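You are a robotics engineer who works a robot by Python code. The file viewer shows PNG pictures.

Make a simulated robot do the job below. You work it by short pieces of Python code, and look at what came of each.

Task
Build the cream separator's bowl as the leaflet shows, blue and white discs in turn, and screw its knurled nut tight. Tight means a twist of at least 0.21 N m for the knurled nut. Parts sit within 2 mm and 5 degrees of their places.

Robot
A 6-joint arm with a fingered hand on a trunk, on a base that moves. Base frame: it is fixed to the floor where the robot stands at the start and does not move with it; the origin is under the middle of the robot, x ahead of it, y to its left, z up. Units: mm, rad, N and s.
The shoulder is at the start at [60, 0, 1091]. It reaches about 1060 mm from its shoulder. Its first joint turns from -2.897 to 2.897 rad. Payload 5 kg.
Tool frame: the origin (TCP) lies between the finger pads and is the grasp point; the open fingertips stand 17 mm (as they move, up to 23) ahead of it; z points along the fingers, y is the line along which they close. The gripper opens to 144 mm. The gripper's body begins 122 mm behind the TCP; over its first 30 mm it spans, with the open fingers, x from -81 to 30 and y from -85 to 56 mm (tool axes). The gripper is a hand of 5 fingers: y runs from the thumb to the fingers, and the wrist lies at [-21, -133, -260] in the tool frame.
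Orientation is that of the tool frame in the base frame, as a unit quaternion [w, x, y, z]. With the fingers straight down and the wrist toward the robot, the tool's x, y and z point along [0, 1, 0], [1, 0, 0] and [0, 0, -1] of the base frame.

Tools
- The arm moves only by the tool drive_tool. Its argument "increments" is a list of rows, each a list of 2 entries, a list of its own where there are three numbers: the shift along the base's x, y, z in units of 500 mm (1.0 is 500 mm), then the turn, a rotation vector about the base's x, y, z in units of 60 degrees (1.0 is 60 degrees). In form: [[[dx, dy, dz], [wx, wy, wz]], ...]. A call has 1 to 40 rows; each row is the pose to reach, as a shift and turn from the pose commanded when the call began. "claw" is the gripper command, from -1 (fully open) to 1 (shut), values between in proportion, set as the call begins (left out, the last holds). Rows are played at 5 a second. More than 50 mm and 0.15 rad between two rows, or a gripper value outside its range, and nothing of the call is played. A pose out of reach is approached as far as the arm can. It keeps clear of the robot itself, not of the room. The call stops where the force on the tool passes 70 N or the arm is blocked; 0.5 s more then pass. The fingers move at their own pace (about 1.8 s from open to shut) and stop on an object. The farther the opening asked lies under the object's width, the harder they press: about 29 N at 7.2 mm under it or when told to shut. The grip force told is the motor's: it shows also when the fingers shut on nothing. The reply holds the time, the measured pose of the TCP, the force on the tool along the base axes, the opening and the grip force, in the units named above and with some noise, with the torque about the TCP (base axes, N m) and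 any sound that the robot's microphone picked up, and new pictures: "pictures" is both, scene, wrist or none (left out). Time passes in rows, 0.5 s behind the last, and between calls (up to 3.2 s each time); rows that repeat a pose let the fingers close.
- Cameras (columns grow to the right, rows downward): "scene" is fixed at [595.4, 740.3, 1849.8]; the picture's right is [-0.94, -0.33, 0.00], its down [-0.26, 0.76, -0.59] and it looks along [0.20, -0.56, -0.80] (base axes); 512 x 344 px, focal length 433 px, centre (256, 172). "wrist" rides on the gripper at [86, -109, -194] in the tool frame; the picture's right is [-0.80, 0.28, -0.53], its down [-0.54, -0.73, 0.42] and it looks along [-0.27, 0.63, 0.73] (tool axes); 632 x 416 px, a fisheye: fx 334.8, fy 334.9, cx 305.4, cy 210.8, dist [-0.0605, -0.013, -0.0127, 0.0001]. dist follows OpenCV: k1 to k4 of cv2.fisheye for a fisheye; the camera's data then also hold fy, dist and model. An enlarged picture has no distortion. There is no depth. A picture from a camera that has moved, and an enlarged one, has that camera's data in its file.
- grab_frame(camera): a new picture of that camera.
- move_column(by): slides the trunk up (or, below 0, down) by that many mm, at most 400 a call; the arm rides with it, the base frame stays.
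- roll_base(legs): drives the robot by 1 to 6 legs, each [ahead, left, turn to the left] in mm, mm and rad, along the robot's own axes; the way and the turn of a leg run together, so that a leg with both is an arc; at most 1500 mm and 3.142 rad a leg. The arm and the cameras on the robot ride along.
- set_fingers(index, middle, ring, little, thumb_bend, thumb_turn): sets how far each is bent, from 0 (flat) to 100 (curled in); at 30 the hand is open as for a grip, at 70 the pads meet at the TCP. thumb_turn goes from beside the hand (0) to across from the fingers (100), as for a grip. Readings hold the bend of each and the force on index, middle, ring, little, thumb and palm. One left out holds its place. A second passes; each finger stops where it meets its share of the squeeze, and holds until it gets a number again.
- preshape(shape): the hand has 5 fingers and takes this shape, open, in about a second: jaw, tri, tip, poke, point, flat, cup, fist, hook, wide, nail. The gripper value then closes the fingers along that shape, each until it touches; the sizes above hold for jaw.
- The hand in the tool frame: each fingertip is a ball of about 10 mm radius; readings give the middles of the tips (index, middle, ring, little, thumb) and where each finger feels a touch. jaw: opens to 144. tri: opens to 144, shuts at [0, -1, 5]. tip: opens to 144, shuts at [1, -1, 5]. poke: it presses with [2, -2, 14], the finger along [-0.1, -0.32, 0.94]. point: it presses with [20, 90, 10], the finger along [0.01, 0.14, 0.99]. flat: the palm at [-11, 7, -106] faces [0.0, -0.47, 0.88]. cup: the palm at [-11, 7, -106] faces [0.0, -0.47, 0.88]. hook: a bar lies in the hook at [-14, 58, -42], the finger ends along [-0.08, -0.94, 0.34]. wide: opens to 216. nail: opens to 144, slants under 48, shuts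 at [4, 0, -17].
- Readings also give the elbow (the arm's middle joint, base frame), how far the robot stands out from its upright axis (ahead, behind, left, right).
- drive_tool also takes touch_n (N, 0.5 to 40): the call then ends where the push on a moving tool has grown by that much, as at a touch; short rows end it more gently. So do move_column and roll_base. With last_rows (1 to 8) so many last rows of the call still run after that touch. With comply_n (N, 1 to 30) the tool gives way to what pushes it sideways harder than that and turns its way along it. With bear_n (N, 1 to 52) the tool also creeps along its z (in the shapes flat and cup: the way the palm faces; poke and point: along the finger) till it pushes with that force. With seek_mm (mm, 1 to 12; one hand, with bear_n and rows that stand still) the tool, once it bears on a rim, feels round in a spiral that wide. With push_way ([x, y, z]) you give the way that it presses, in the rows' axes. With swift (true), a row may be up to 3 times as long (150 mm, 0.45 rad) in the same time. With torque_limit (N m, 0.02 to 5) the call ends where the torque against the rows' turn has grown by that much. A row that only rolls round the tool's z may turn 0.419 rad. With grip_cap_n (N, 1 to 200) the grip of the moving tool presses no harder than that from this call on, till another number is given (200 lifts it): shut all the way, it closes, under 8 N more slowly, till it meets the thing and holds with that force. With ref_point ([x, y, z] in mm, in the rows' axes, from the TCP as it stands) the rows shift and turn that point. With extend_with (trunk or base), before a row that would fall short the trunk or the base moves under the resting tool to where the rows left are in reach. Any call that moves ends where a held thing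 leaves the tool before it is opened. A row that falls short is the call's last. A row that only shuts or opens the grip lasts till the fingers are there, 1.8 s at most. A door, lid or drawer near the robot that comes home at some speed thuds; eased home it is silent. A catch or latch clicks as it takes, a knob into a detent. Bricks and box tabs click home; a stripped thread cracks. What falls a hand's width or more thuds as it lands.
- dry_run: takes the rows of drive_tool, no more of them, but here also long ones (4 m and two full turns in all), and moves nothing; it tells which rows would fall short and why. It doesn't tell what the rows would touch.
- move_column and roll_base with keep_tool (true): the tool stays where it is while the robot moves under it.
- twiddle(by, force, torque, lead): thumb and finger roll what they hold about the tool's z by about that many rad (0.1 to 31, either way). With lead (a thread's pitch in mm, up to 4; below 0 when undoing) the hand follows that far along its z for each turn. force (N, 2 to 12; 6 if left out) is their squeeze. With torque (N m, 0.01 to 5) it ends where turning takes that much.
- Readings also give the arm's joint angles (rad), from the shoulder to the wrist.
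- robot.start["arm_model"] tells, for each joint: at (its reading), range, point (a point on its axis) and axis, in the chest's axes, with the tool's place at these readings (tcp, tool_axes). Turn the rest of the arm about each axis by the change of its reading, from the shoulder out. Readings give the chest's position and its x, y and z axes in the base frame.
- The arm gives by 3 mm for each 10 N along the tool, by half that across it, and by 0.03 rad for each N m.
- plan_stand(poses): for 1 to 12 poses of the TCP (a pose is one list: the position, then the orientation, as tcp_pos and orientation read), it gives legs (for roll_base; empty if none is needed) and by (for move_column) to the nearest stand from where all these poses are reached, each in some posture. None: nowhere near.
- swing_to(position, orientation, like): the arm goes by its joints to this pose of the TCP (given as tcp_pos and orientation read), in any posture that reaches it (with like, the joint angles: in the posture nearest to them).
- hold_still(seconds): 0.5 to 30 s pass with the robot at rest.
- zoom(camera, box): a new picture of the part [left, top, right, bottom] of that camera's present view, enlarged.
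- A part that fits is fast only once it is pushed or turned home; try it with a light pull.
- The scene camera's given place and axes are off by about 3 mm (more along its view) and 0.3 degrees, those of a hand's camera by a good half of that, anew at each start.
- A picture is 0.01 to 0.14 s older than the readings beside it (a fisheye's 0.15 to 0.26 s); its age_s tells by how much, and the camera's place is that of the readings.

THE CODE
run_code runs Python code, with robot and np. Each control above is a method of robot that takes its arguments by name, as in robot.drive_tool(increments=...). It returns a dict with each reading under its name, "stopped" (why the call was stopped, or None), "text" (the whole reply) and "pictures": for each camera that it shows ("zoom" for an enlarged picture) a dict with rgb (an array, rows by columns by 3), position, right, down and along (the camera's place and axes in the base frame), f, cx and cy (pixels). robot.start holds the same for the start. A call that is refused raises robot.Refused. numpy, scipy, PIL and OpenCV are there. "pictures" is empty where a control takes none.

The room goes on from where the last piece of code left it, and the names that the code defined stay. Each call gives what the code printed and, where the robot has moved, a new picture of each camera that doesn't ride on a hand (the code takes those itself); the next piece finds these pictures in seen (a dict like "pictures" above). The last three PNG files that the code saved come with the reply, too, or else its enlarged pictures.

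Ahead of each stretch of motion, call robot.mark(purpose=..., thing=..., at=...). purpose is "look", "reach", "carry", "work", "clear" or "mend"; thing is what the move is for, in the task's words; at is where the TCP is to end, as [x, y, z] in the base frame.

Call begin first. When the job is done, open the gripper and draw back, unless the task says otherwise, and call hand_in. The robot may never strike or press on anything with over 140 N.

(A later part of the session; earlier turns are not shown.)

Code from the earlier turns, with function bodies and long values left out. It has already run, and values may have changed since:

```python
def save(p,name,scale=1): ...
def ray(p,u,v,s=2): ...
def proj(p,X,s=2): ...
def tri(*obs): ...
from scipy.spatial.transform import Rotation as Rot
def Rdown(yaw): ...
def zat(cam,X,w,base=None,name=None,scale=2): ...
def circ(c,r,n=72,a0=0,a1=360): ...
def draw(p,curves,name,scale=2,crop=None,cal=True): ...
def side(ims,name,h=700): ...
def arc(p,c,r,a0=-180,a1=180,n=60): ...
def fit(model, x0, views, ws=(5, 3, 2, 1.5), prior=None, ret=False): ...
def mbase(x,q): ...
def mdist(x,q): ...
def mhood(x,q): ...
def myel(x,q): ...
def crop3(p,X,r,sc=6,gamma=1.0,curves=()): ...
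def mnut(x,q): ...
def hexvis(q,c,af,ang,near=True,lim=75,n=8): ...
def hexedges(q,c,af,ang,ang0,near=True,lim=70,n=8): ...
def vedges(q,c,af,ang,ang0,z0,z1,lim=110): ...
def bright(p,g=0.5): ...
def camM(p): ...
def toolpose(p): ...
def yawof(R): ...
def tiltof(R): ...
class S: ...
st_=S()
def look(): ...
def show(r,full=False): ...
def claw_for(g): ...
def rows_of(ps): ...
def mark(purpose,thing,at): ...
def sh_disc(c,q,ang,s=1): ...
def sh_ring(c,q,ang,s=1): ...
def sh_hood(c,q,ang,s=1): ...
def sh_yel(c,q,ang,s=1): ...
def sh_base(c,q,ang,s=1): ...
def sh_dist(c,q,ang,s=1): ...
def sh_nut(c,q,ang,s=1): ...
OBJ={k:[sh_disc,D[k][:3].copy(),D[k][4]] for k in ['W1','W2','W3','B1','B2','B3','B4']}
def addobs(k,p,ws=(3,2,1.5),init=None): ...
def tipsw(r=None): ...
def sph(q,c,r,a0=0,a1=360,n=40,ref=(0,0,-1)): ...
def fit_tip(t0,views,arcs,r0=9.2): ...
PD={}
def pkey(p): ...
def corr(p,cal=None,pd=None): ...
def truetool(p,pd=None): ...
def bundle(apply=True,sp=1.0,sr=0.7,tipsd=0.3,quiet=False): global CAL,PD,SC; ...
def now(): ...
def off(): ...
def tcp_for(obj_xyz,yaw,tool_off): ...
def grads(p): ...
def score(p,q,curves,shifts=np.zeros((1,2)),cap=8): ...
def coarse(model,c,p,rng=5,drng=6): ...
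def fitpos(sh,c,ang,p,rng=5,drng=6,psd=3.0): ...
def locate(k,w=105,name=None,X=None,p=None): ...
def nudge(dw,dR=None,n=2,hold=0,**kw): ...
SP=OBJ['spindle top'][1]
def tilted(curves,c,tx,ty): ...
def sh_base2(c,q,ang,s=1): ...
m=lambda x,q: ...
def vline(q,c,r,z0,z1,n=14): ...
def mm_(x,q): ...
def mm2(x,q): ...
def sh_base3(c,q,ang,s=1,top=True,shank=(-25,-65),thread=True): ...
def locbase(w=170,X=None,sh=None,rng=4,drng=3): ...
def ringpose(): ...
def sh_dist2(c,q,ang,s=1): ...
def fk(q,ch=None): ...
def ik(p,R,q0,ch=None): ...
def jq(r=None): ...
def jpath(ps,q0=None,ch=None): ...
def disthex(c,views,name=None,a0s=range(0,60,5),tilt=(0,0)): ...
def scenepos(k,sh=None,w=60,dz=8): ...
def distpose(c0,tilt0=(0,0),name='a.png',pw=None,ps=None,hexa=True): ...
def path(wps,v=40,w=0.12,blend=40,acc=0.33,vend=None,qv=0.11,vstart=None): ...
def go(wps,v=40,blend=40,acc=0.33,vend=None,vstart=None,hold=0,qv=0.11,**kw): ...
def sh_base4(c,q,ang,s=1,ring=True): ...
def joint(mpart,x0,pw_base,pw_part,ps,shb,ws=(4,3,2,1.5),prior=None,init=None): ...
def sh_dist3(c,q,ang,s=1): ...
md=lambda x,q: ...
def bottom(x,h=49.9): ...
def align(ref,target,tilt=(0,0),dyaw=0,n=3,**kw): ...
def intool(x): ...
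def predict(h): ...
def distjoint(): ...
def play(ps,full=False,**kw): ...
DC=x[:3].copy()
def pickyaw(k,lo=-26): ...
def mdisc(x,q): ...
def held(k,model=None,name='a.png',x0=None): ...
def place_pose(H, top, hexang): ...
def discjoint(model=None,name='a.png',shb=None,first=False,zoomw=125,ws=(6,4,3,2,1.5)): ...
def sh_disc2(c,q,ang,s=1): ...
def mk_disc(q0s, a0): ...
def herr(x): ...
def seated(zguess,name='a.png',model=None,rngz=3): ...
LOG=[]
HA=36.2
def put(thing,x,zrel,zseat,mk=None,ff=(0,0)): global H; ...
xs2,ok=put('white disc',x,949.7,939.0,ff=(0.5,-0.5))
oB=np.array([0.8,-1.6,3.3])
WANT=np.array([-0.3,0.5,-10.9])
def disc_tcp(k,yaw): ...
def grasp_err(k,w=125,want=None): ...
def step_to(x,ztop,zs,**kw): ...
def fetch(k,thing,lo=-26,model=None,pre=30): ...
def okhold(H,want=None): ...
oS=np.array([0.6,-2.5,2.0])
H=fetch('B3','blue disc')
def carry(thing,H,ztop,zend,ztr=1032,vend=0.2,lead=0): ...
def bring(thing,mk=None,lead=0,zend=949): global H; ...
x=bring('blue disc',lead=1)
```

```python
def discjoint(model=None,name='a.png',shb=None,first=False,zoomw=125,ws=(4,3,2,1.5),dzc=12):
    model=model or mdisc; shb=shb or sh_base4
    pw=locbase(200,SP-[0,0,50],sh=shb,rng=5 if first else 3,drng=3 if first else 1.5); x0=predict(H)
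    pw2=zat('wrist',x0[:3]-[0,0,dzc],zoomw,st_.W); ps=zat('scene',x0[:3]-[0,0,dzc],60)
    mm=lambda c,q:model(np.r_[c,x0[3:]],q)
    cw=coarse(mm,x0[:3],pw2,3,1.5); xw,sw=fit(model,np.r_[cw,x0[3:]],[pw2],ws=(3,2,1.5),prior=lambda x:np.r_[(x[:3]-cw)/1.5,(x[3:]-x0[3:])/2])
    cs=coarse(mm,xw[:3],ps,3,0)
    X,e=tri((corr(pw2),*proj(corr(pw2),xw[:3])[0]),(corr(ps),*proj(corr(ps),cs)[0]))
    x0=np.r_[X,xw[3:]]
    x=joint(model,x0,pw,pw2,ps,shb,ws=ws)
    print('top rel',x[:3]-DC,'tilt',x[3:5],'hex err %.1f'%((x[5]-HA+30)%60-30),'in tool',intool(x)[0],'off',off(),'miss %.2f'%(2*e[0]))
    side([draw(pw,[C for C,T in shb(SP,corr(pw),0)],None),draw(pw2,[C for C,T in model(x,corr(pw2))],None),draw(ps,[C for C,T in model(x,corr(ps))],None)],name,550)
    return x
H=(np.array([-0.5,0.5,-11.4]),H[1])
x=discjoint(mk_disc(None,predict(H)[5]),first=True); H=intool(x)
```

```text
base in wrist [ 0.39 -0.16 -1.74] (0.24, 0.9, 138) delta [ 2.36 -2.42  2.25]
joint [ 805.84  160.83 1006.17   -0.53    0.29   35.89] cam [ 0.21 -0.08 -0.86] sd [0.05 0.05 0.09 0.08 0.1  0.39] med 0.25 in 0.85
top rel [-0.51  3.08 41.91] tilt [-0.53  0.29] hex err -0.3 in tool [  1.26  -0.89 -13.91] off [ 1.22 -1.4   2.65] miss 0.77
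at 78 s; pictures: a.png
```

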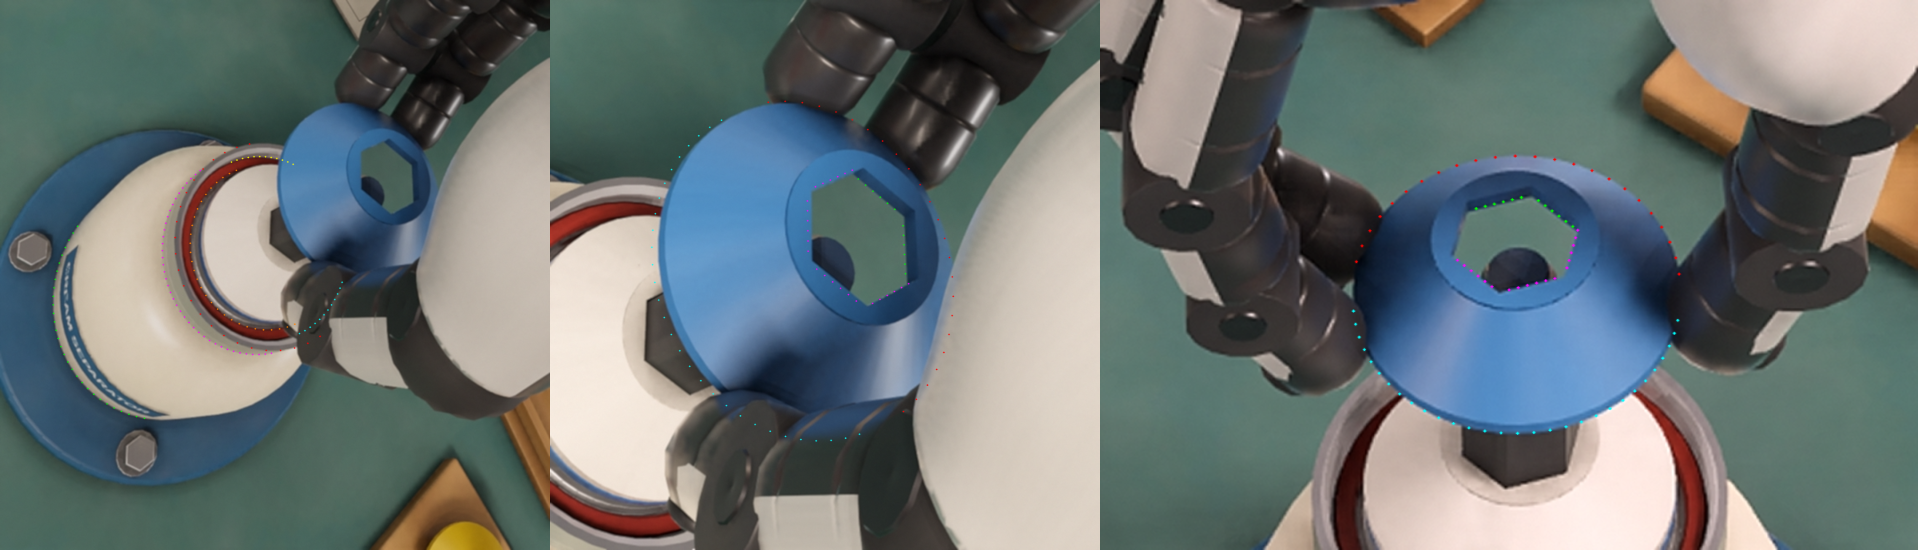

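```python
look(); now(); model=mk_disc(None,x[5])
pw=zat('wrist',SP-[0,0,60],230,st_.W); pw2=zat('wrist',x[:3]-[0,0,12],125,st_.W); ps=zat('scene',x[:3]-[0,0,12],60)
tp,tR=now(); c0=tp+tR.apply([-0.5,0.5,-11.4])
xw,sw=fit(model,np.r_[c0,0,0,36],[pw2],ws=(8,6,4,3,2,1.5),prior=lambda x:(x[:3]-c0)/3); print('wrist',xw,sw,intool(xw)[0])
xsn,ss=fit(model,x,[ps],ws=(4,3,2,1.5),prior=lambda y:(y[:3]-x[:3])/3); print('scene',xsn,ss)
def sh_base5(c,q,ang,s=1): return sh_base4(c,q,ang)+[arc(q,c+[0,0,807.2-991.28],83.63,-100,100,40)]
def fitcam(p,sh,ws=(4,3,2,1.5)):
    q=corr(p); cp=q['position']
    m_=lambda y,q:[(cp+Rot.from_rotvec(-y[3:]/1000).apply(C-cp-y[:3]),T) for C,T in sh(SP,q,0)]
    return fit(m_,np.zeros(6),[p],ws=ws,prior=lambda y:np.r_[y[:3]/8,y[3:]/12]),m_
(y,s_),m_=fitcam(pw,sh_base5); print('cam',y,s_)
side([draw(pw,[C for C,T in m_(y,corr(pw))]+[circ(SP,5.7)],None),draw(pw2,[C for C,T in model(xw,corr(pw2))]+[circ(SP,5.7)],None)],'a.png',950)
```

```text
wrist [ 808.34  159.5  1003.14    0.04    0.77   35.39] (0.2, 0.91, 79) [ -0.65   1.2  -10.89]
scene [ 806.67  158.5  1002.59   -0.87    0.26   35.66] (0.19, 0.95, 79)
cam [-0.5  -0.4   1.29  1.84 -0.51 -0.22] (0.23, 0.92, 182)
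at 78 s; pictures: a.png
```

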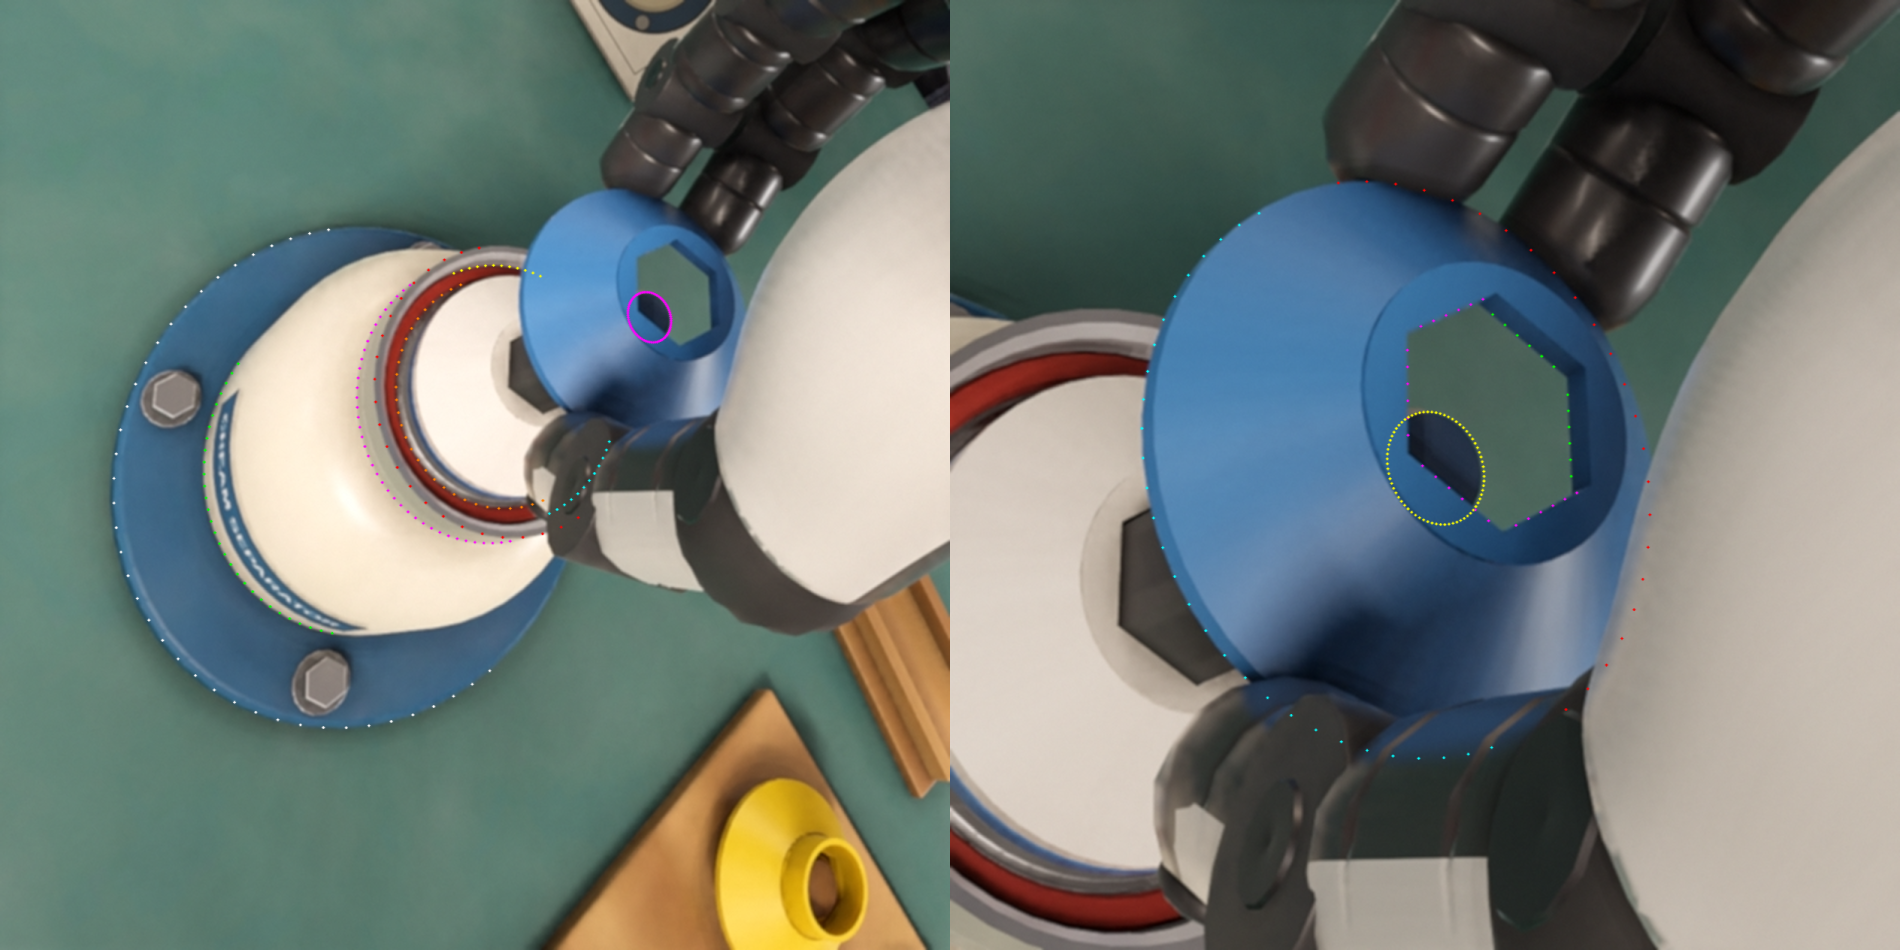

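```python
def discjoint(model=None,name='a.png',shb=None,first=False,zoomw=125,dzc=12):
    model=model or mdisc; shb=shb or sh_base5
    pw=locbase(220,SP-[0,0,60],sh=shb,rng=5 if first else 3,drng=3 if first else 1.5); x0=predict(H)
    pw2=zat('wrist',x0[:3]-[0,0,dzc],zoomw,st_.W); ps=zat('scene',x0[:3]-[0,0,dzc],60)
    mm=lambda c,q:model(np.r_[c,x0[3:]],q)
    cw=coarse(mm,x0[:3],pw2,2.5,0)
    xw,sw=fit(model,np.r_[cw,x0[3:]],[pw2],ws=(6,4,3,2,1.5),prior=lambda x:np.r_[(x[:3]-cw)/1.5,(x[3:]-x0[3:])/3])
    cs=coarse(lambda c,q:model(np.r_[c,xw[3:]],q),xw[:3],ps,3,0)
    xs,ss=fit(model,np.r_[cs,xw[3:]],[ps],ws=(3,2,1.5),prior=lambda x:np.r_[(x[:3]-cs)/0.7,(x[3:]-xw[3:])/2])
    o,d=ray(corr(ps),*proj(corr(ps),xs[:3])[0]); X=o+d*((xw[:3]-o)@d)
    side([draw(pw,[C for C,T in shb(SP,corr(pw),0)],None),draw(pw2,[C for C,T in model(xw,corr(pw2))],None),draw(ps,[C for C,T in model(xs,corr(ps))],None)],name,550)
    PD[pkey(pw)][:3]+=X-xw[:3]; now(); x=np.r_[X,(xw[3:]+xs[3:])/2]
    print('top rel',x[:3]-DC,'tilt',xw[3:5],xs[3:5],'hex err %.1f %.1f'%(herr(xw),herr(xs)),'in tool',intool(x)[0],'off',off(),'views differ',X-xw[:3],sw,ss)
    return x
def seated(zguess,name='a.png',model=None,rngz=3):
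    pw=locbase(220,SP-[0,0,60],sh=sh_base5,rng=3,drng=1.5)
    pw2=zat('wrist',np.array([DC[0],DC[1],zguess-10]),125,st_.W); ps=zat('scene',np.array([DC[0],DC[1],zguess-5]),60)
    model=model or mk_disc(None,HA); zs=np.arange(zguess-rngz,zguess+rngz+14,0.4)
    sc=[sum(score(v,corr(v),model(np.array([DC[0],DC[1],z,0,0,HA]),corr(v)))[0] for v in (pw2,ps)) for z in zs]
    z=zs[int(np.argmax(sc))]
    x=joint(model,[DC[0],DC[1],z,0,0,HA],pw,pw2,ps,sh_base5,ws=(3,2,1.5))
    print('seat: top',x[:3],'tilt',x[3:5],'hex',x[5])
    side([draw(pw2,[C for C,T in model(x,corr(pw2))],None),draw(ps,[C for C,T in model(x,corr(ps))],None)],name,750); return x
H=(np.array([-0.6,1.0,-11.0]),H[1])
x=discjoint(mk_disc(None,predict(H)[5]),first=True); H=intool(x)
xs3,ok=put('blue disc',x,949.3,943.0); print(ok)
```

```text
base in wrist [ 0.27 -0.15 -1.17] (0.23, 0.93, 178) delta [ 2.3  -2.34  2.57]
top rel [-0.04  1.89 39.77] tilt [-0.05  0.85] [-0.91  0.25] hex err -0.5 -0.6 in tool [ -0.61   1.13 -10.99] off [-0.73 -1.29  3.44] views differ [-1.68 -0.05 -0.38] (0.21, 0.92, 83) (0.05, 0.98, 83)
shift [ 0.04 -1.89  0.  ] turn [0. 0. 0.]
t 79.1 stopped: None | F [0.8, -0.4, -0.5] T [-0.04, 0.03, 0.04] gap 50.2 grip 8.3 ff [3.6, 4.7, 0.0, 0.0, 8.0, 0.0]
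   ['touch: [[10.2, 27.1, 5.9], [-8.5, 27.1, 5.3], -, -, [2.1, -29.1, 3.5]]', "joints allow a turn about the tool's z of: [1.222, -0.873]"]
   tips [[12.0, 35.2, 6.3], [-11.6, 34.4, 5.2], [-35.2, -7.1, -93.0], [-52.4, -8.1, -100.1], [0.7, -37.4, 4.4]]
   pose [806.38 160.68 956.18] yaw 14.73 tilt [0.01 0.  ] cmd [805.8  159.35 955.33] yaw 14.46
base in wrist [ 0.51  1.32 -0.14] (0.21, 0.94, 158) delta [ 0.11 -3.71  2.32]
top rel [ 0.7  -0.7   4.72] tilt [-0.18  0.91] [-0.84  0.22] hex err -0.8 -1.2 in tool [ -0.66   1.17 -10.92] off [-0.05 -1.95  2.72] views differ [-0.73  0.42 -0.46] (0.23, 0.9, 79) (0.01, 0.89, 80)
shift [-0.7  0.7  0. ] turn [0. 0. 0.]
t 80.6 stopped: None | F [-0.2, 0.3, 2.2] T [0.05, -0.08, -0.01] gap 50.8 grip 7.8 ff [6.2, 5.0, 0.1, 0.0, 8.4, 0.1]
   ['touch: [[11.9, 30.3, 8.3], [-8.7, 26.8, 6.5], -, -, [2.2, -29.2, 3.7]]', "joints allow a turn about the tool's z of: [1.396, -1.047]"]
   tips [[12.0, 35.2, 6.3], [-11.6, 34.4, 5.2], [-35.2, -7.1, -93.0], [-52.4, -8.1, -100.1], [0.7, -37.4, 4.4]]
   pose [804.53 160.16 938.3 ] yaw 14.62 tilt [ 0.13 -0.1 ] cmd [805.1  160.05 935.66] yaw 14.46
Traceback (most recent call last):
  File "code62", line 27, in <module>
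    xs3,ok=put('blue disc',x,949.3,943.0); print(ok)
           ~~~^^^^^^^^^^^^^^^^^^^^^^^^^^^
  File "code57", line 12, in put
    x=discjoint(mk(None,predict(H)[5]),name='b.png'); H=intool(x)
  File "code62", line 4, in discjoint
    pw=locbase(220,SP-[0,0,60],sh=shb,rng=5 if first else 3,drng=3 if first else 1.5); x0=predict(H)
  File "code31", line 10, in locbase
    x,s_=fitpos(sh or sh_base3,SP,0,p,rng,drng); PD[pkey(p)][:3]-=x-SP; now(); print('base in wrist',x-SP,s_,'delta',st_.delta); return p
                                                 ~~^^^^^^^^^
KeyError: (np.float64(676.9), np.float64(215.3), np.float64(1132.2))
at 81 s; pictures: scene, a.png, b.png
```

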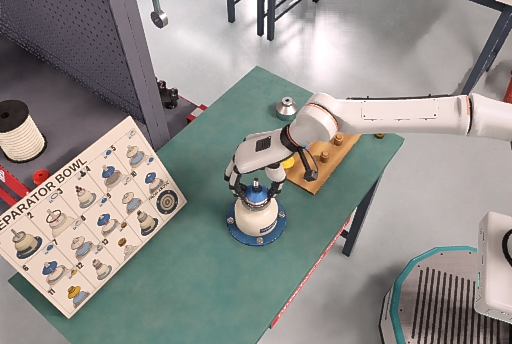

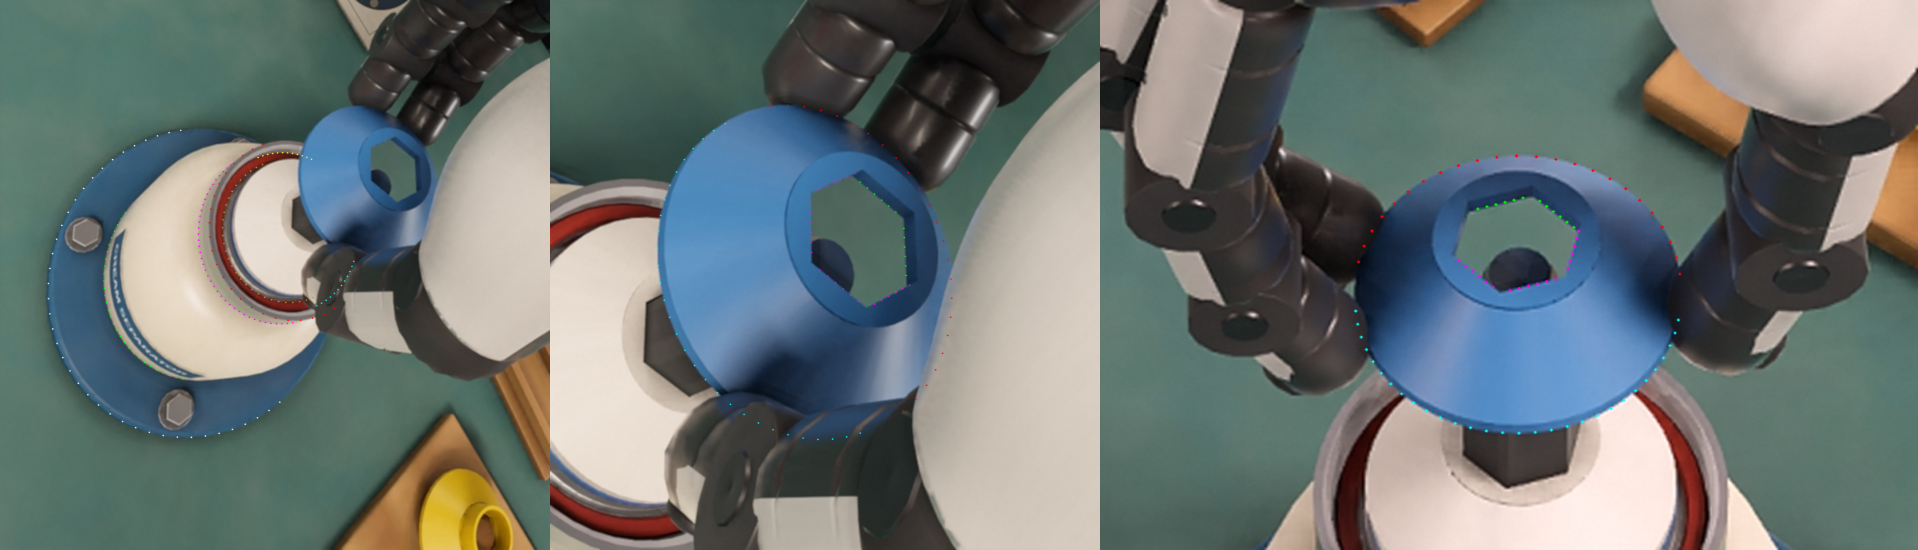

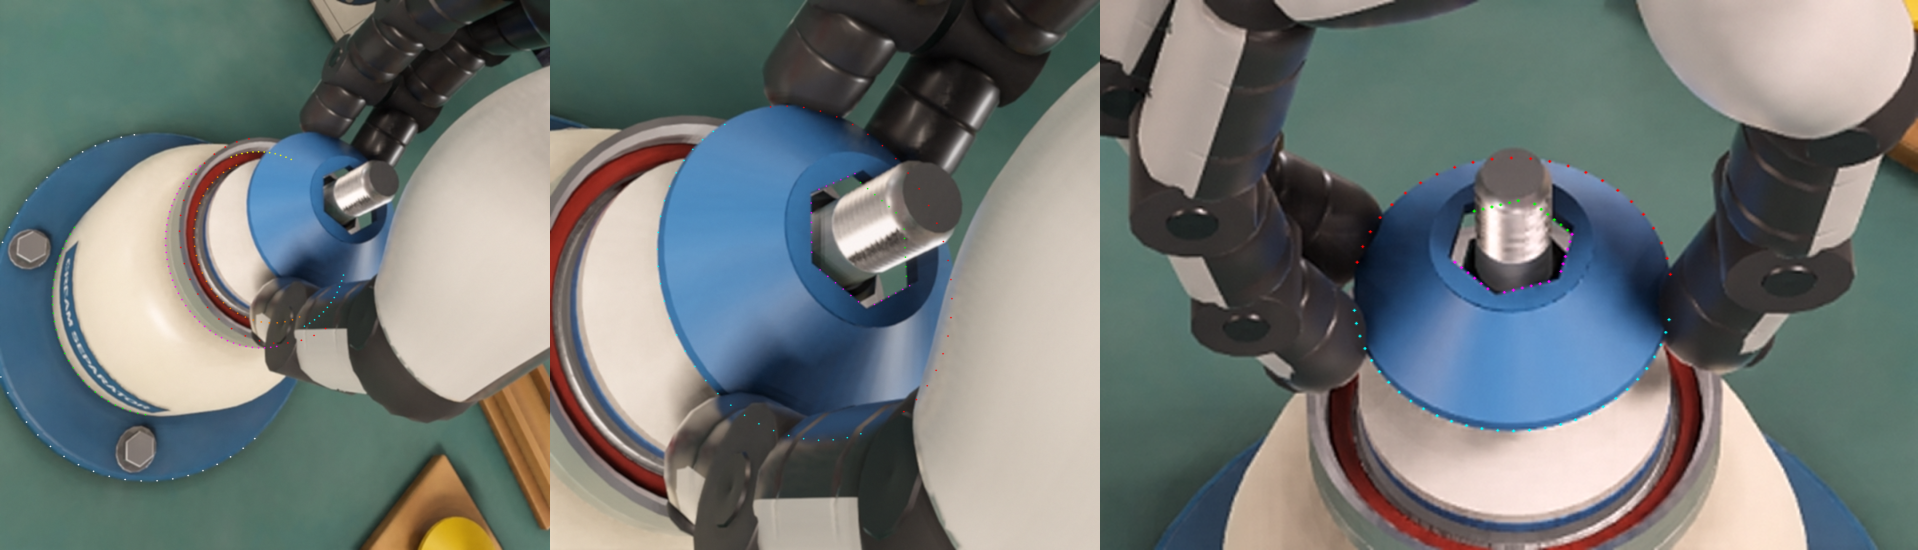

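```python
def pkey(p): return p['_k'] if '_k' in p else tuple(np.round(p['position'],1))
_zat0=zat
def zat(cam,X,w,base=None,name=None,scale=2):
    p=_zat0(cam,X,w,base,name,scale)
    if cam=='wrist': p['_k']=pkey(base)
    return p
def release(thing,zseat,mk=None,gap=70):
    mk=mk or mk_disc
    mark('clear',thing,now()[0])
    r=nudge([0,0,0],n=1,claw=claw_for(gap))
    xs=seated(zseat,model=mk(None,HA)); return xs,abs(xs[2]-zseat)<1.0
look(); x=discjoint(mk_disc(None,predict(H)[5]),name='b.png'); H=intool(x)
if x[2]<952: xs3,ok=release('blue disc',943.0); print(ok)
```

```text
base in wrist [-0.89 -0.75 -0.47] (0.22, 0.91, 152) delta [ 0.27 -2.54  2.34]
top rel [ -0.92   0.67 -13.01] tilt [-0.51  0.84] [-0.68  0.2 ] hex err -1.1 -0.9 in tool [ -0.43   1.11 -11.37] off [-0.83 -1.46  4.21] views differ [-0.46  1.05 -0.79] (0.22, 0.8, 71) (0.08, 0.89, 74)
t 82.2 stopped: None | F [-0.3, -0.2, -0.5] T [-0.01, -0.01, 0.01] gap 70.8 grip 0.2 ff [0.0, 0.0, 0.1, 0.0, 0.0, 0.1]
   ['mean force: [0.21, 0.0, 1.29]', "joints allow a turn about the tool's z of: [1.396, -1.047]"]
   tips [[11.3, 44.9, 5.4], [-11.5, 46.8, 5.8], [-35.2, -10.0, -80.0], [-52.0, -10.2, -90.9], [0.7, -45.4, 4.3]]
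   pose [803.78 158.6  936.56] yaw 14.60 tilt [-0.07  0.05] cmd [805.1  160.05 935.66] yaw 14.46
base in wrist [-1.33 -0.49  1.44] (0.24, 0.92, 160) delta [ 1.14 -1.01  0.12]
joint [806.18 157.63 942.86   0.22   0.32  35.78] cam [-0.09  0.    0.22] sd [0.03 0.04 0.08 0.07 0.06 0.4 ] med 0.25 in 0.92
seat: top [806.18 157.63 942.86] tilt [0.22 0.32] hex 35.78174313278168
True
at 82 s; pictures: scene, b.png, a.png
```

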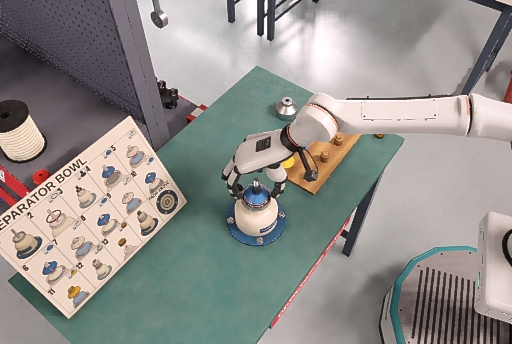

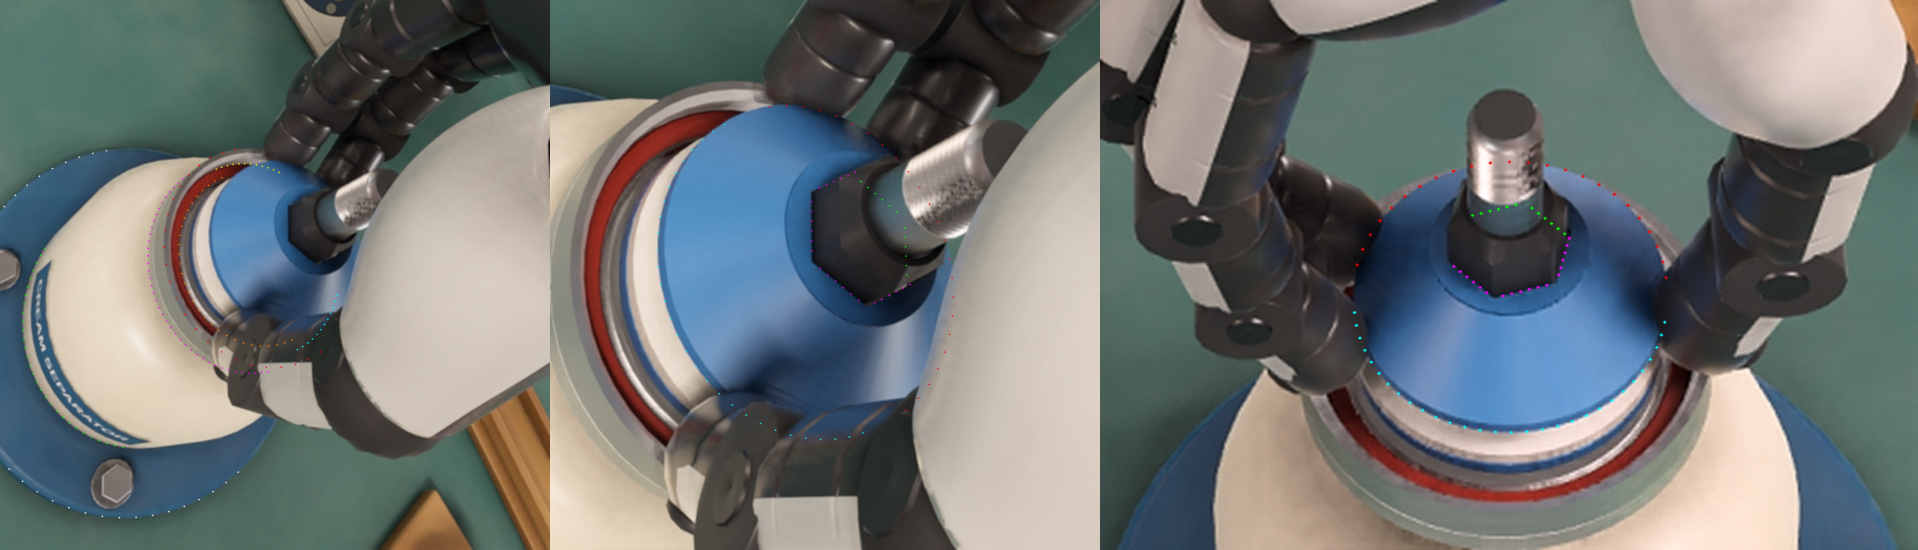

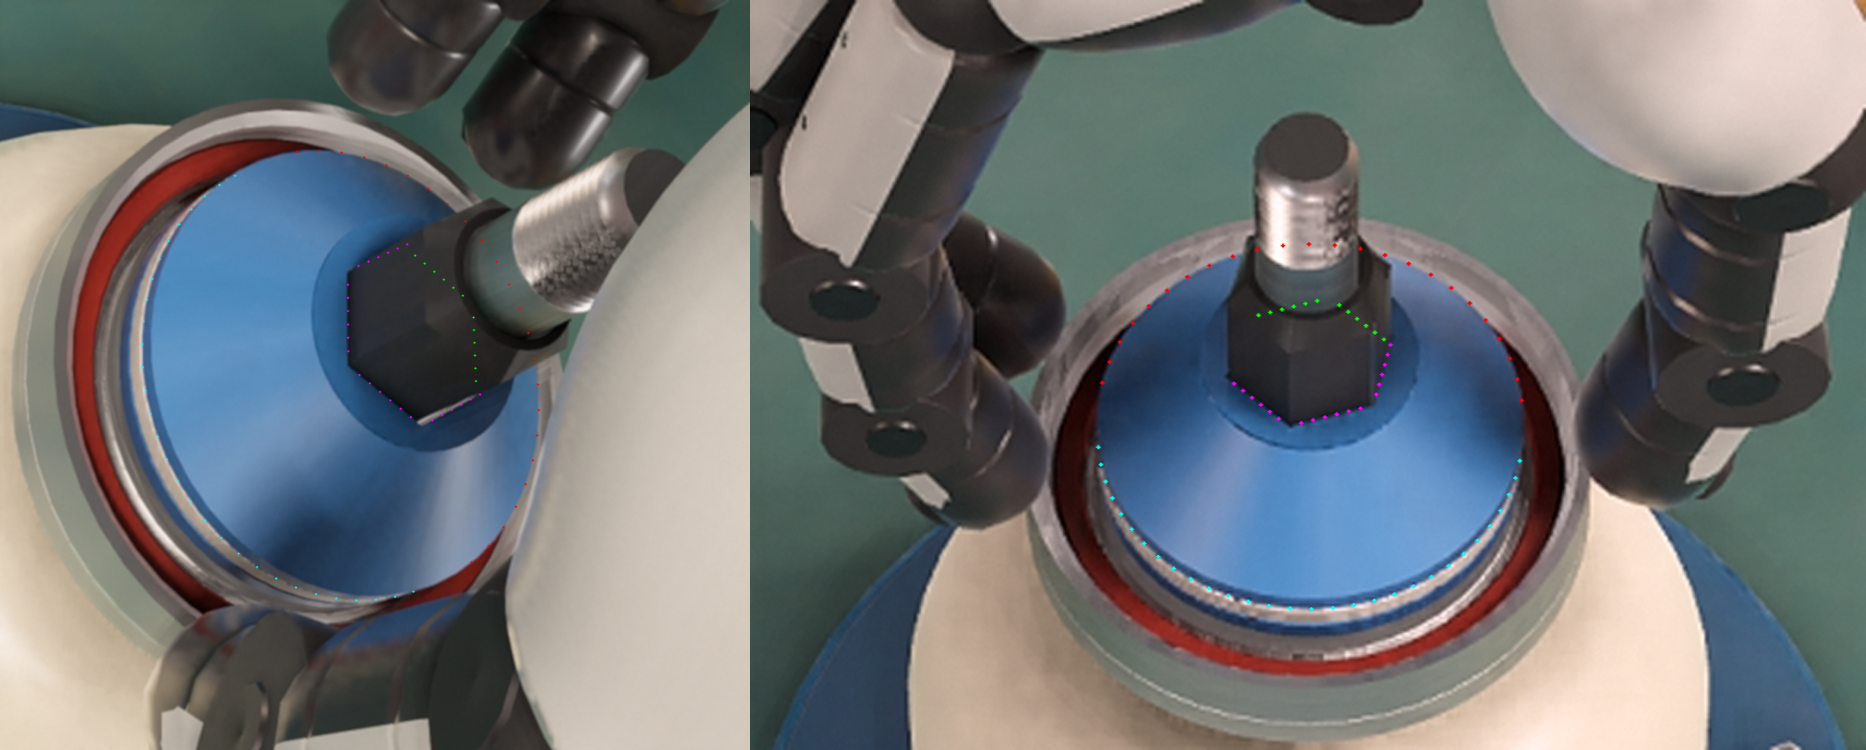

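```python
def fetch(k,thing,lo=-26,model=None,pre=30):
    gy=pickyaw(k,lo); tg=disc_tcp(k,gy); print(k,'yaw',gy,tg); mark('reach',thing,tg)
    c=st_.cmd; p=tg-oB; R0=st_.cmdR; R=Rdown(gy); mid=lambda t:Rot.from_rotvec(t*(R*R0.inv()).as_rotvec())*R0
    u=(p-c)[:2]; u/=np.linalg.norm(u)
    r=go([((c[0],c[1],1035),R0),((c[0]+u[0]*90,c[1]+u[1]*90,1030),mid(0.3)),(p+[0,0,pre+60],R),(p+[0,0,pre],R)],blend=30,vend=0.2)
    if r['stopped']: return None
    st_.delta=np.array([0.8,-1.8,1.0])
    e,pp=grasp_err(k,110); e0=e+[0,0,pre]; LOG.append((k,'pre',e0))
    if np.linalg.norm(e0)>7: print('far off'); save(pp,'a.png',1.5); return None
    ps_=[(st_.cmd+np.array([e[0]*t,e[1]*t,e[2]*f]),st_.cmdR) for t,f in [(0.7,0.12),(1,0.4),(1,0.7),(1,0.91),(1,1)]]
    r=play(ps_)
    e,pp=grasp_err(k); LOG.append((k,'low',e))
    if np.linalg.norm(e)>4 or max(r['finger forces'])>1.5: print('off or touching'); save(pp,'a.png',1.5); return None
    r=nudge(e*0.7,n=1,hold=4,claw=1,grip_cap_n=8)
    return held(k,model or mk_disc(None,OBJ[k][2]),name='b.png')
def okhold(H,want=None): return H is not None and st_.last['grip_force']>4 and min(np.array(st_.last['finger forces'])[[0,1,4]])>0.8 and np.linalg.norm(H[0]-(WANT if want is None else want))<3.5
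def put(thing,x,zrel,zseat,mk=None,tol=2.0):
    global H
    mk=mk or mk_disc
    r=step_to(x,DC[2]+5.5,[(0.7,0.1),(1,0.33),(1,0.63),(1,0.88),(1,1)])
    x=discjoint(mk(None,predict(H)[5]),name='b.png'); H=intool(x); LOG.append((thing,'low',x[:3]-DC))
    if np.hypot(*(x[:2]-DC[:2]))>2.6 or abs(herr(x))>3.5 or np.hypot(*x[3:5])>2.5: print('not aligned'); return x,False
    L=x[2]-zrel; zs=[0.5,2.5,5.5]+list(np.arange(9.5,L-2,4.5)); zs=[z for z in zs if z<L-0.5]+[L]
    r=step_to(x,zrel,[(1,z/L) for z in zs],touch_n=3.5)
    x=discjoint(mk(None,predict(H)[5]),name='b.png'); H=intool(x)
    if x[2]>zrel+tol or np.hypot(*x[3:5])>3: print('stuck high'); return x,False
    return release(thing,zseat,mk)
H=fetch('W2','white disc')
if okhold(H): x=bring('white disc')
```

```text
W2 yaw -13.181275525262208 [ 739.18 -210.29  828.6 ]
18 rows; q5 min 0.57
t 86.2 stopped: None | F [1.5, 0.3, 0.7] T [0.04, -0.01, -0.02] gap 70.7 grip 0.1 ff [0.0, 0.1, 0.1, 0.0, 0.0, 0.0]
   ["joints allow a turn about the tool's z of: [0.0, -1.571]"]
   tips [[11.3, 44.9, 5.4], [-11.8, 45.1, 5.9], [-35.4, -9.8, -78.0], [-51.7, -10.5, -88.2], [0.7, -45.4, 4.3]]
   pose [ 738.21 -210.83  855.34] yaw -13.10 tilt [0.1  0.31] cmd [ 738.38 -208.69  855.3 ] yaw -13.18
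locate W2 [ 1.69 -1.64 -1.7 ] (0.21, 0.94, 70)
top in tool [ 0.79  2.26 18.56] move [  1.8    0.72 -29.44] off [-1.06 -2.3   2.74]
t 87.5 stopped: None | F [0.3, 0.1, 0.3] T [-0.02, 0.0, -0.03] gap 70.7 grip 0.0 ff [0.0, 0.0, 0.1, 0.0, 0.0, 0.0]
   ["joints allow a turn about the tool's z of: [0.0, 0.0]"]
   tips [[11.3, 44.9, 5.4], [-11.8, 45.1, 5.9], [-35.4, -9.8, -78.0], [-51.7, -10.5, -88.2], [0.7, -45.4, 4.3]]
   pose [ 740.02 -208.38  826.34] yaw -13.05 tilt [0.06 0.43] cmd [ 740.19 -207.98  825.86] yaw -13.18
locate W2 [-0.64  1.2  -0.43] (0.25, 0.96, 71)
top in tool [ -0.98  -0.02 -10.01] move [-0.67 -0.55 -0.86] off [-0.42 -1.76  3.61]
t 89.2 stopped: None | F [-0.4, 0.4, 3.0] T [0.01, 0.03, 0.03] gap 53.0 grip 8.0 ff [1.3, 5.1, 0.1, 0.0, 8.2, 0.1]
   ['mean force: [-0.12, 0.23, 2.45]', 'touch: [[11.9, 30.2, 6.8], [-10.5, 28.2, 7.5], -, -, [2.1, -32.1, 6.5]]', "joints allow a turn about the tool's z of: [0.0, 0.0]"]
   tips [[12.0, 36.8, 4.9], [-13.4, 34.5, 4.7], [-34.9, -10.3, -84.8], [-50.4, -9.8, -95.0], [0.9, -37.7, 4.2]]
   pose [ 739.3  -209.8   826.36] yaw -12.90 tilt [0.08 0.39] cmd [ 739.72 -208.36  825.26] yaw -13.18
held [ 740.62 -211.59  841.12    1.      0.13    7.15] (0.26, 0.76, 84) in tool [ -0.07   1.54 -11.65]
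t 93.3 stopped: None | F [0.6, 0.2, 0.1] T [-0.03, 0.04, 0.01] gap 52.3 grip 7.8 ff [1.0, 5.0, 0.1, 0.0, 6.4, 0.0]
   ['touch: [[10.2, 27.4, 5.4], [-9.5, 28.6, 4.6], -, -, [0.9, -28.3, 3.3]]', "joints allow a turn about the tool's z of: [1.222, -0.873]"]
   tips [[12.0, 36.8, 4.9], [-13.4, 34.5, 4.7], [-33.9, -5.2, -93.4], [-51.7, -7.8, -99.8], [0.9, -37.7, 4.2]]
   pose [803.08 159.74 990.69] yaw 16.45 tilt [-0.93  0.03] cmd [804.3  159.71 989.35] yaw 16.14
base in wrist [0.43 0.89 0.91] (0.24, 0.96, 175) delta [ 0.17 -3.69 -0.11]
top rel [-1.78 -1.74 37.74] tilt [0.36 0.58] [-0.79 -0.17] hex err 1.1 0.8 in tool [ -0.58   1.47 -11.42] off [-1.31 -3.74  1.23] views differ [-0.26 -0.09 -0.  ] (0.25, 0.85, 82) (0.22, 0.96, 83)
at 93 s; pictures: scene, b.png, a.png
```

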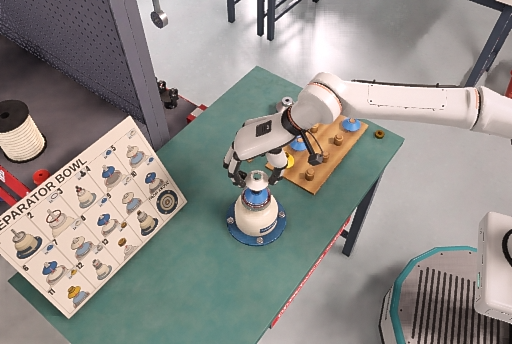

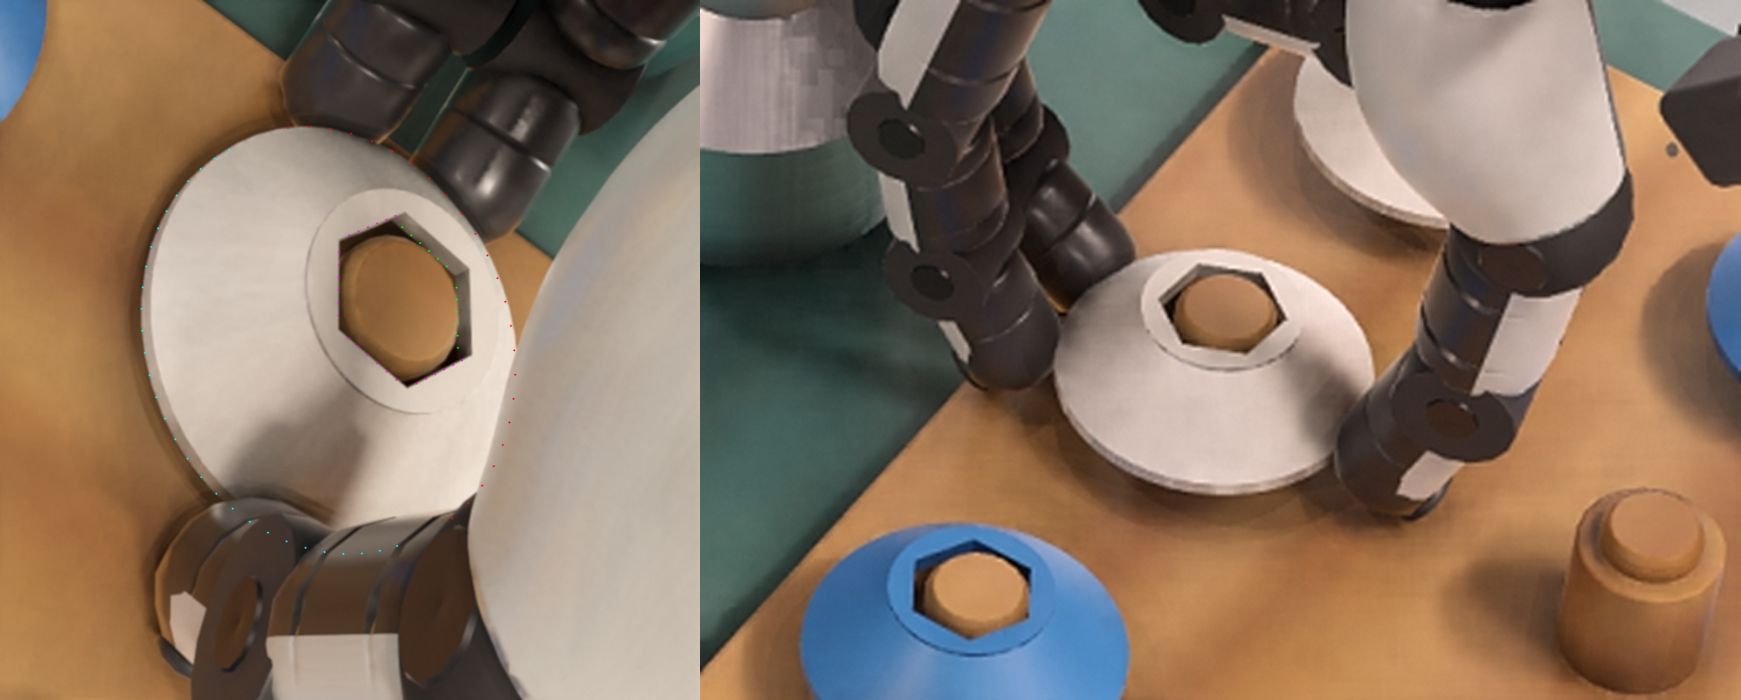

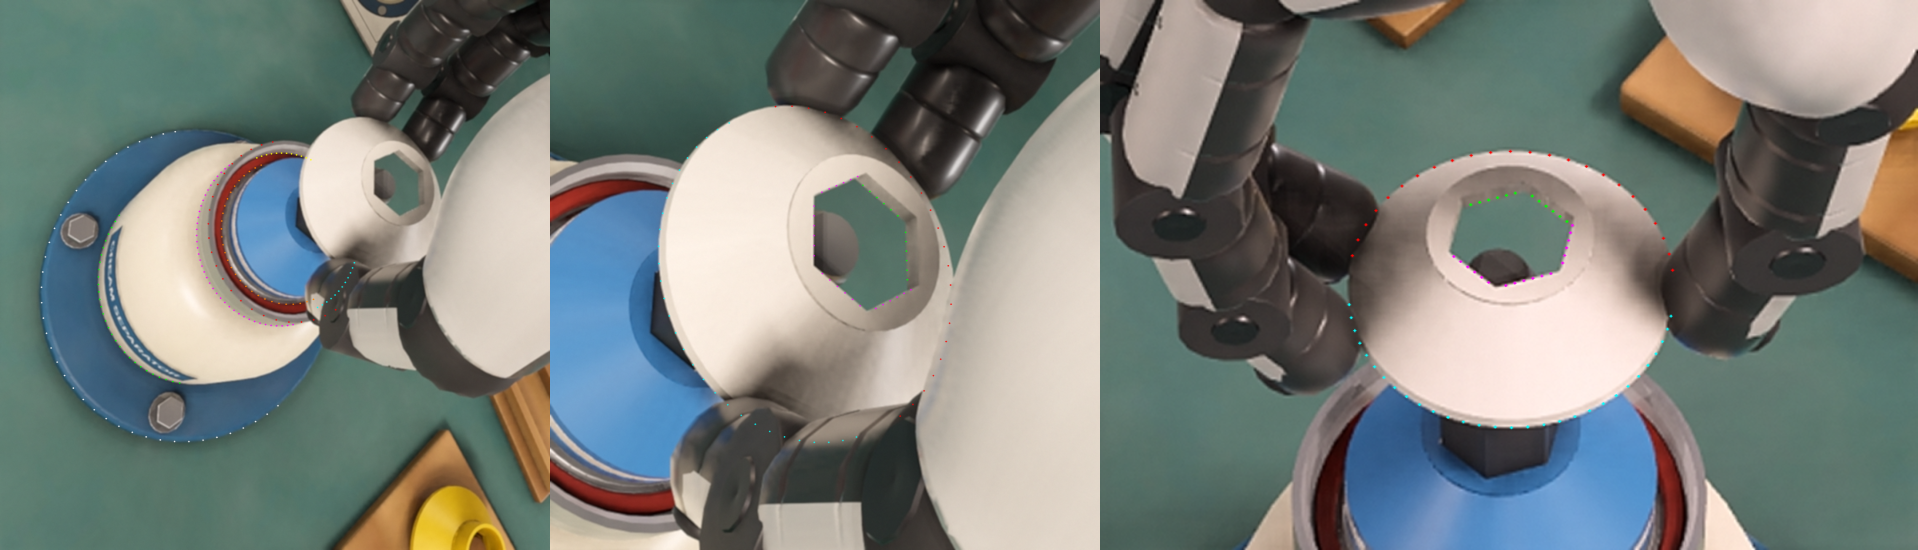

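```python
xs4,ok=put('white disc',x,950.3,946.4); print(ok)
```

```text
shift [1.78 1.74 0.  ] turn [0. 0. 0.]
t 94.8 stopped: None | F [0.0, 0.1, -0.2] T [-0.02, -0.04, 0.0] gap 51.2 grip 7.9 ff [1.2, 5.2, 0.0, 0.0, 5.9, 0.1]
   ['touch: [[11.3, 28.6, 5.0], [-9.4, 28.1, 6.7], -, -, [1.2, -28.4, 4.2]]', "joints allow a turn about the tool's z of: [1.396, -0.873]"]
   tips [[12.2, 35.5, 5.3], [-11.6, 34.8, 6.9], [-33.9, -5.2, -93.4], [-51.7, -7.8, -99.8], [0.9, -37.7, 4.2]]
   pose [804.91 161.23 959.23] yaw 16.36 tilt [-0.99 -0.  ] cmd [806.08 161.45 957.11] yaw 16.14
base in wrist [-0.61 -0.83 -0.04] (0.24, 0.92, 164) delta [ 0.52 -2.94 -0.07]
top rel [0.92 0.84 6.96] tilt [-0.08  1.04] [-0.22  0.61] hex err 1.0 0.9 in tool [ -0.12   1.64 -11.85] off [-0.42 -3.41  2.27] views differ [ 0.23 -0.25  0.22] (0.25, 0.85, 86) (0.15, 0.9, 84)
shift [-0.92 -0.84  0.  ] turn [0. 0. 0.]
t 96.6 stopped: None | F [-1.3, -0.8, 0.9] T [0.04, -0.06, 0.01] gap 51.0 grip 7.6 ff [1.9, 4.8, 0.0, 0.0, 6.6, 0.0]
   ['touch: [[12.4, 32.7, 11.2], [-9.0, 28.5, 6.2], -, -, [1.0, -28.3, 3.8]]', "joints allow a turn about the tool's z of: [1.396, -0.873]"]
   tips [[12.2, 35.5, 5.3], [-11.6, 34.8, 6.9], [-33.9, -5.2, -93.4], [-51.7, -7.8, -99.8], [0.9, -37.7, 4.2]]
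   pose [804.78 161.53 937.74] yaw 16.40 tilt [-1.05 -0.07] cmd [805.17 160.61 936.19] yaw 16.14
base in wrist [-0.39  0.61 -0.9 ] (0.24, 0.91, 150) delta [ 1.13 -3.81  1.04]
top rel [  0.61   0.83 -13.62] tilt [0.32 0.76] [0.2  0.24] hex err 1.1 1.0 in tool [ -0.16   1.11 -12.18] off [ 0.69 -2.42  2.27] views differ [-0.06  0.47 -0.32] (0.25, 0.85, 79) (0.05, 0.92, 76)
t 98.1 stopped: None | F [-0.3, 0.4, 0.3] T [-0.01, 0.04, 0.04] gap 70.1 grip 0.0 ff [0.1, 0.0, 0.1, 0.0, 0.1, 0.1]
   ['mean force: [-0.39, -0.17, 0.69]', "joints allow a turn about the tool's z of: [1.396, -0.873]"]
   tips [[11.7, 45.4, 6.0], [-12.0, 45.1, 5.1], [-34.2, -10.0, -82.1], [-51.8, -10.1, -92.0], [0.1, -47.2, 3.9]]
   pose [804.89 161.66 937.23] yaw 16.40 tilt [-1.07 -0.01] cmd [805.17 160.61 936.19] yaw 16.14
base in wrist [-0.09  0.36  0.53] (0.24, 0.9, 156) delta [ 1.17 -3.7   0.19]
joint [806.94 158.14 946.36  -0.03   0.17  37.73] cam [ 0.04 -0.   -0.1 ] sd [0.03 0.04 0.07 0.06 0.06 0.29] med 0.23 in 0.88
seat: top [806.94 158.14 946.36] tilt [-0.03  0.17] hex 37.734385043316095
True
at 98 s; pictures: scene, b.png, a.png
```

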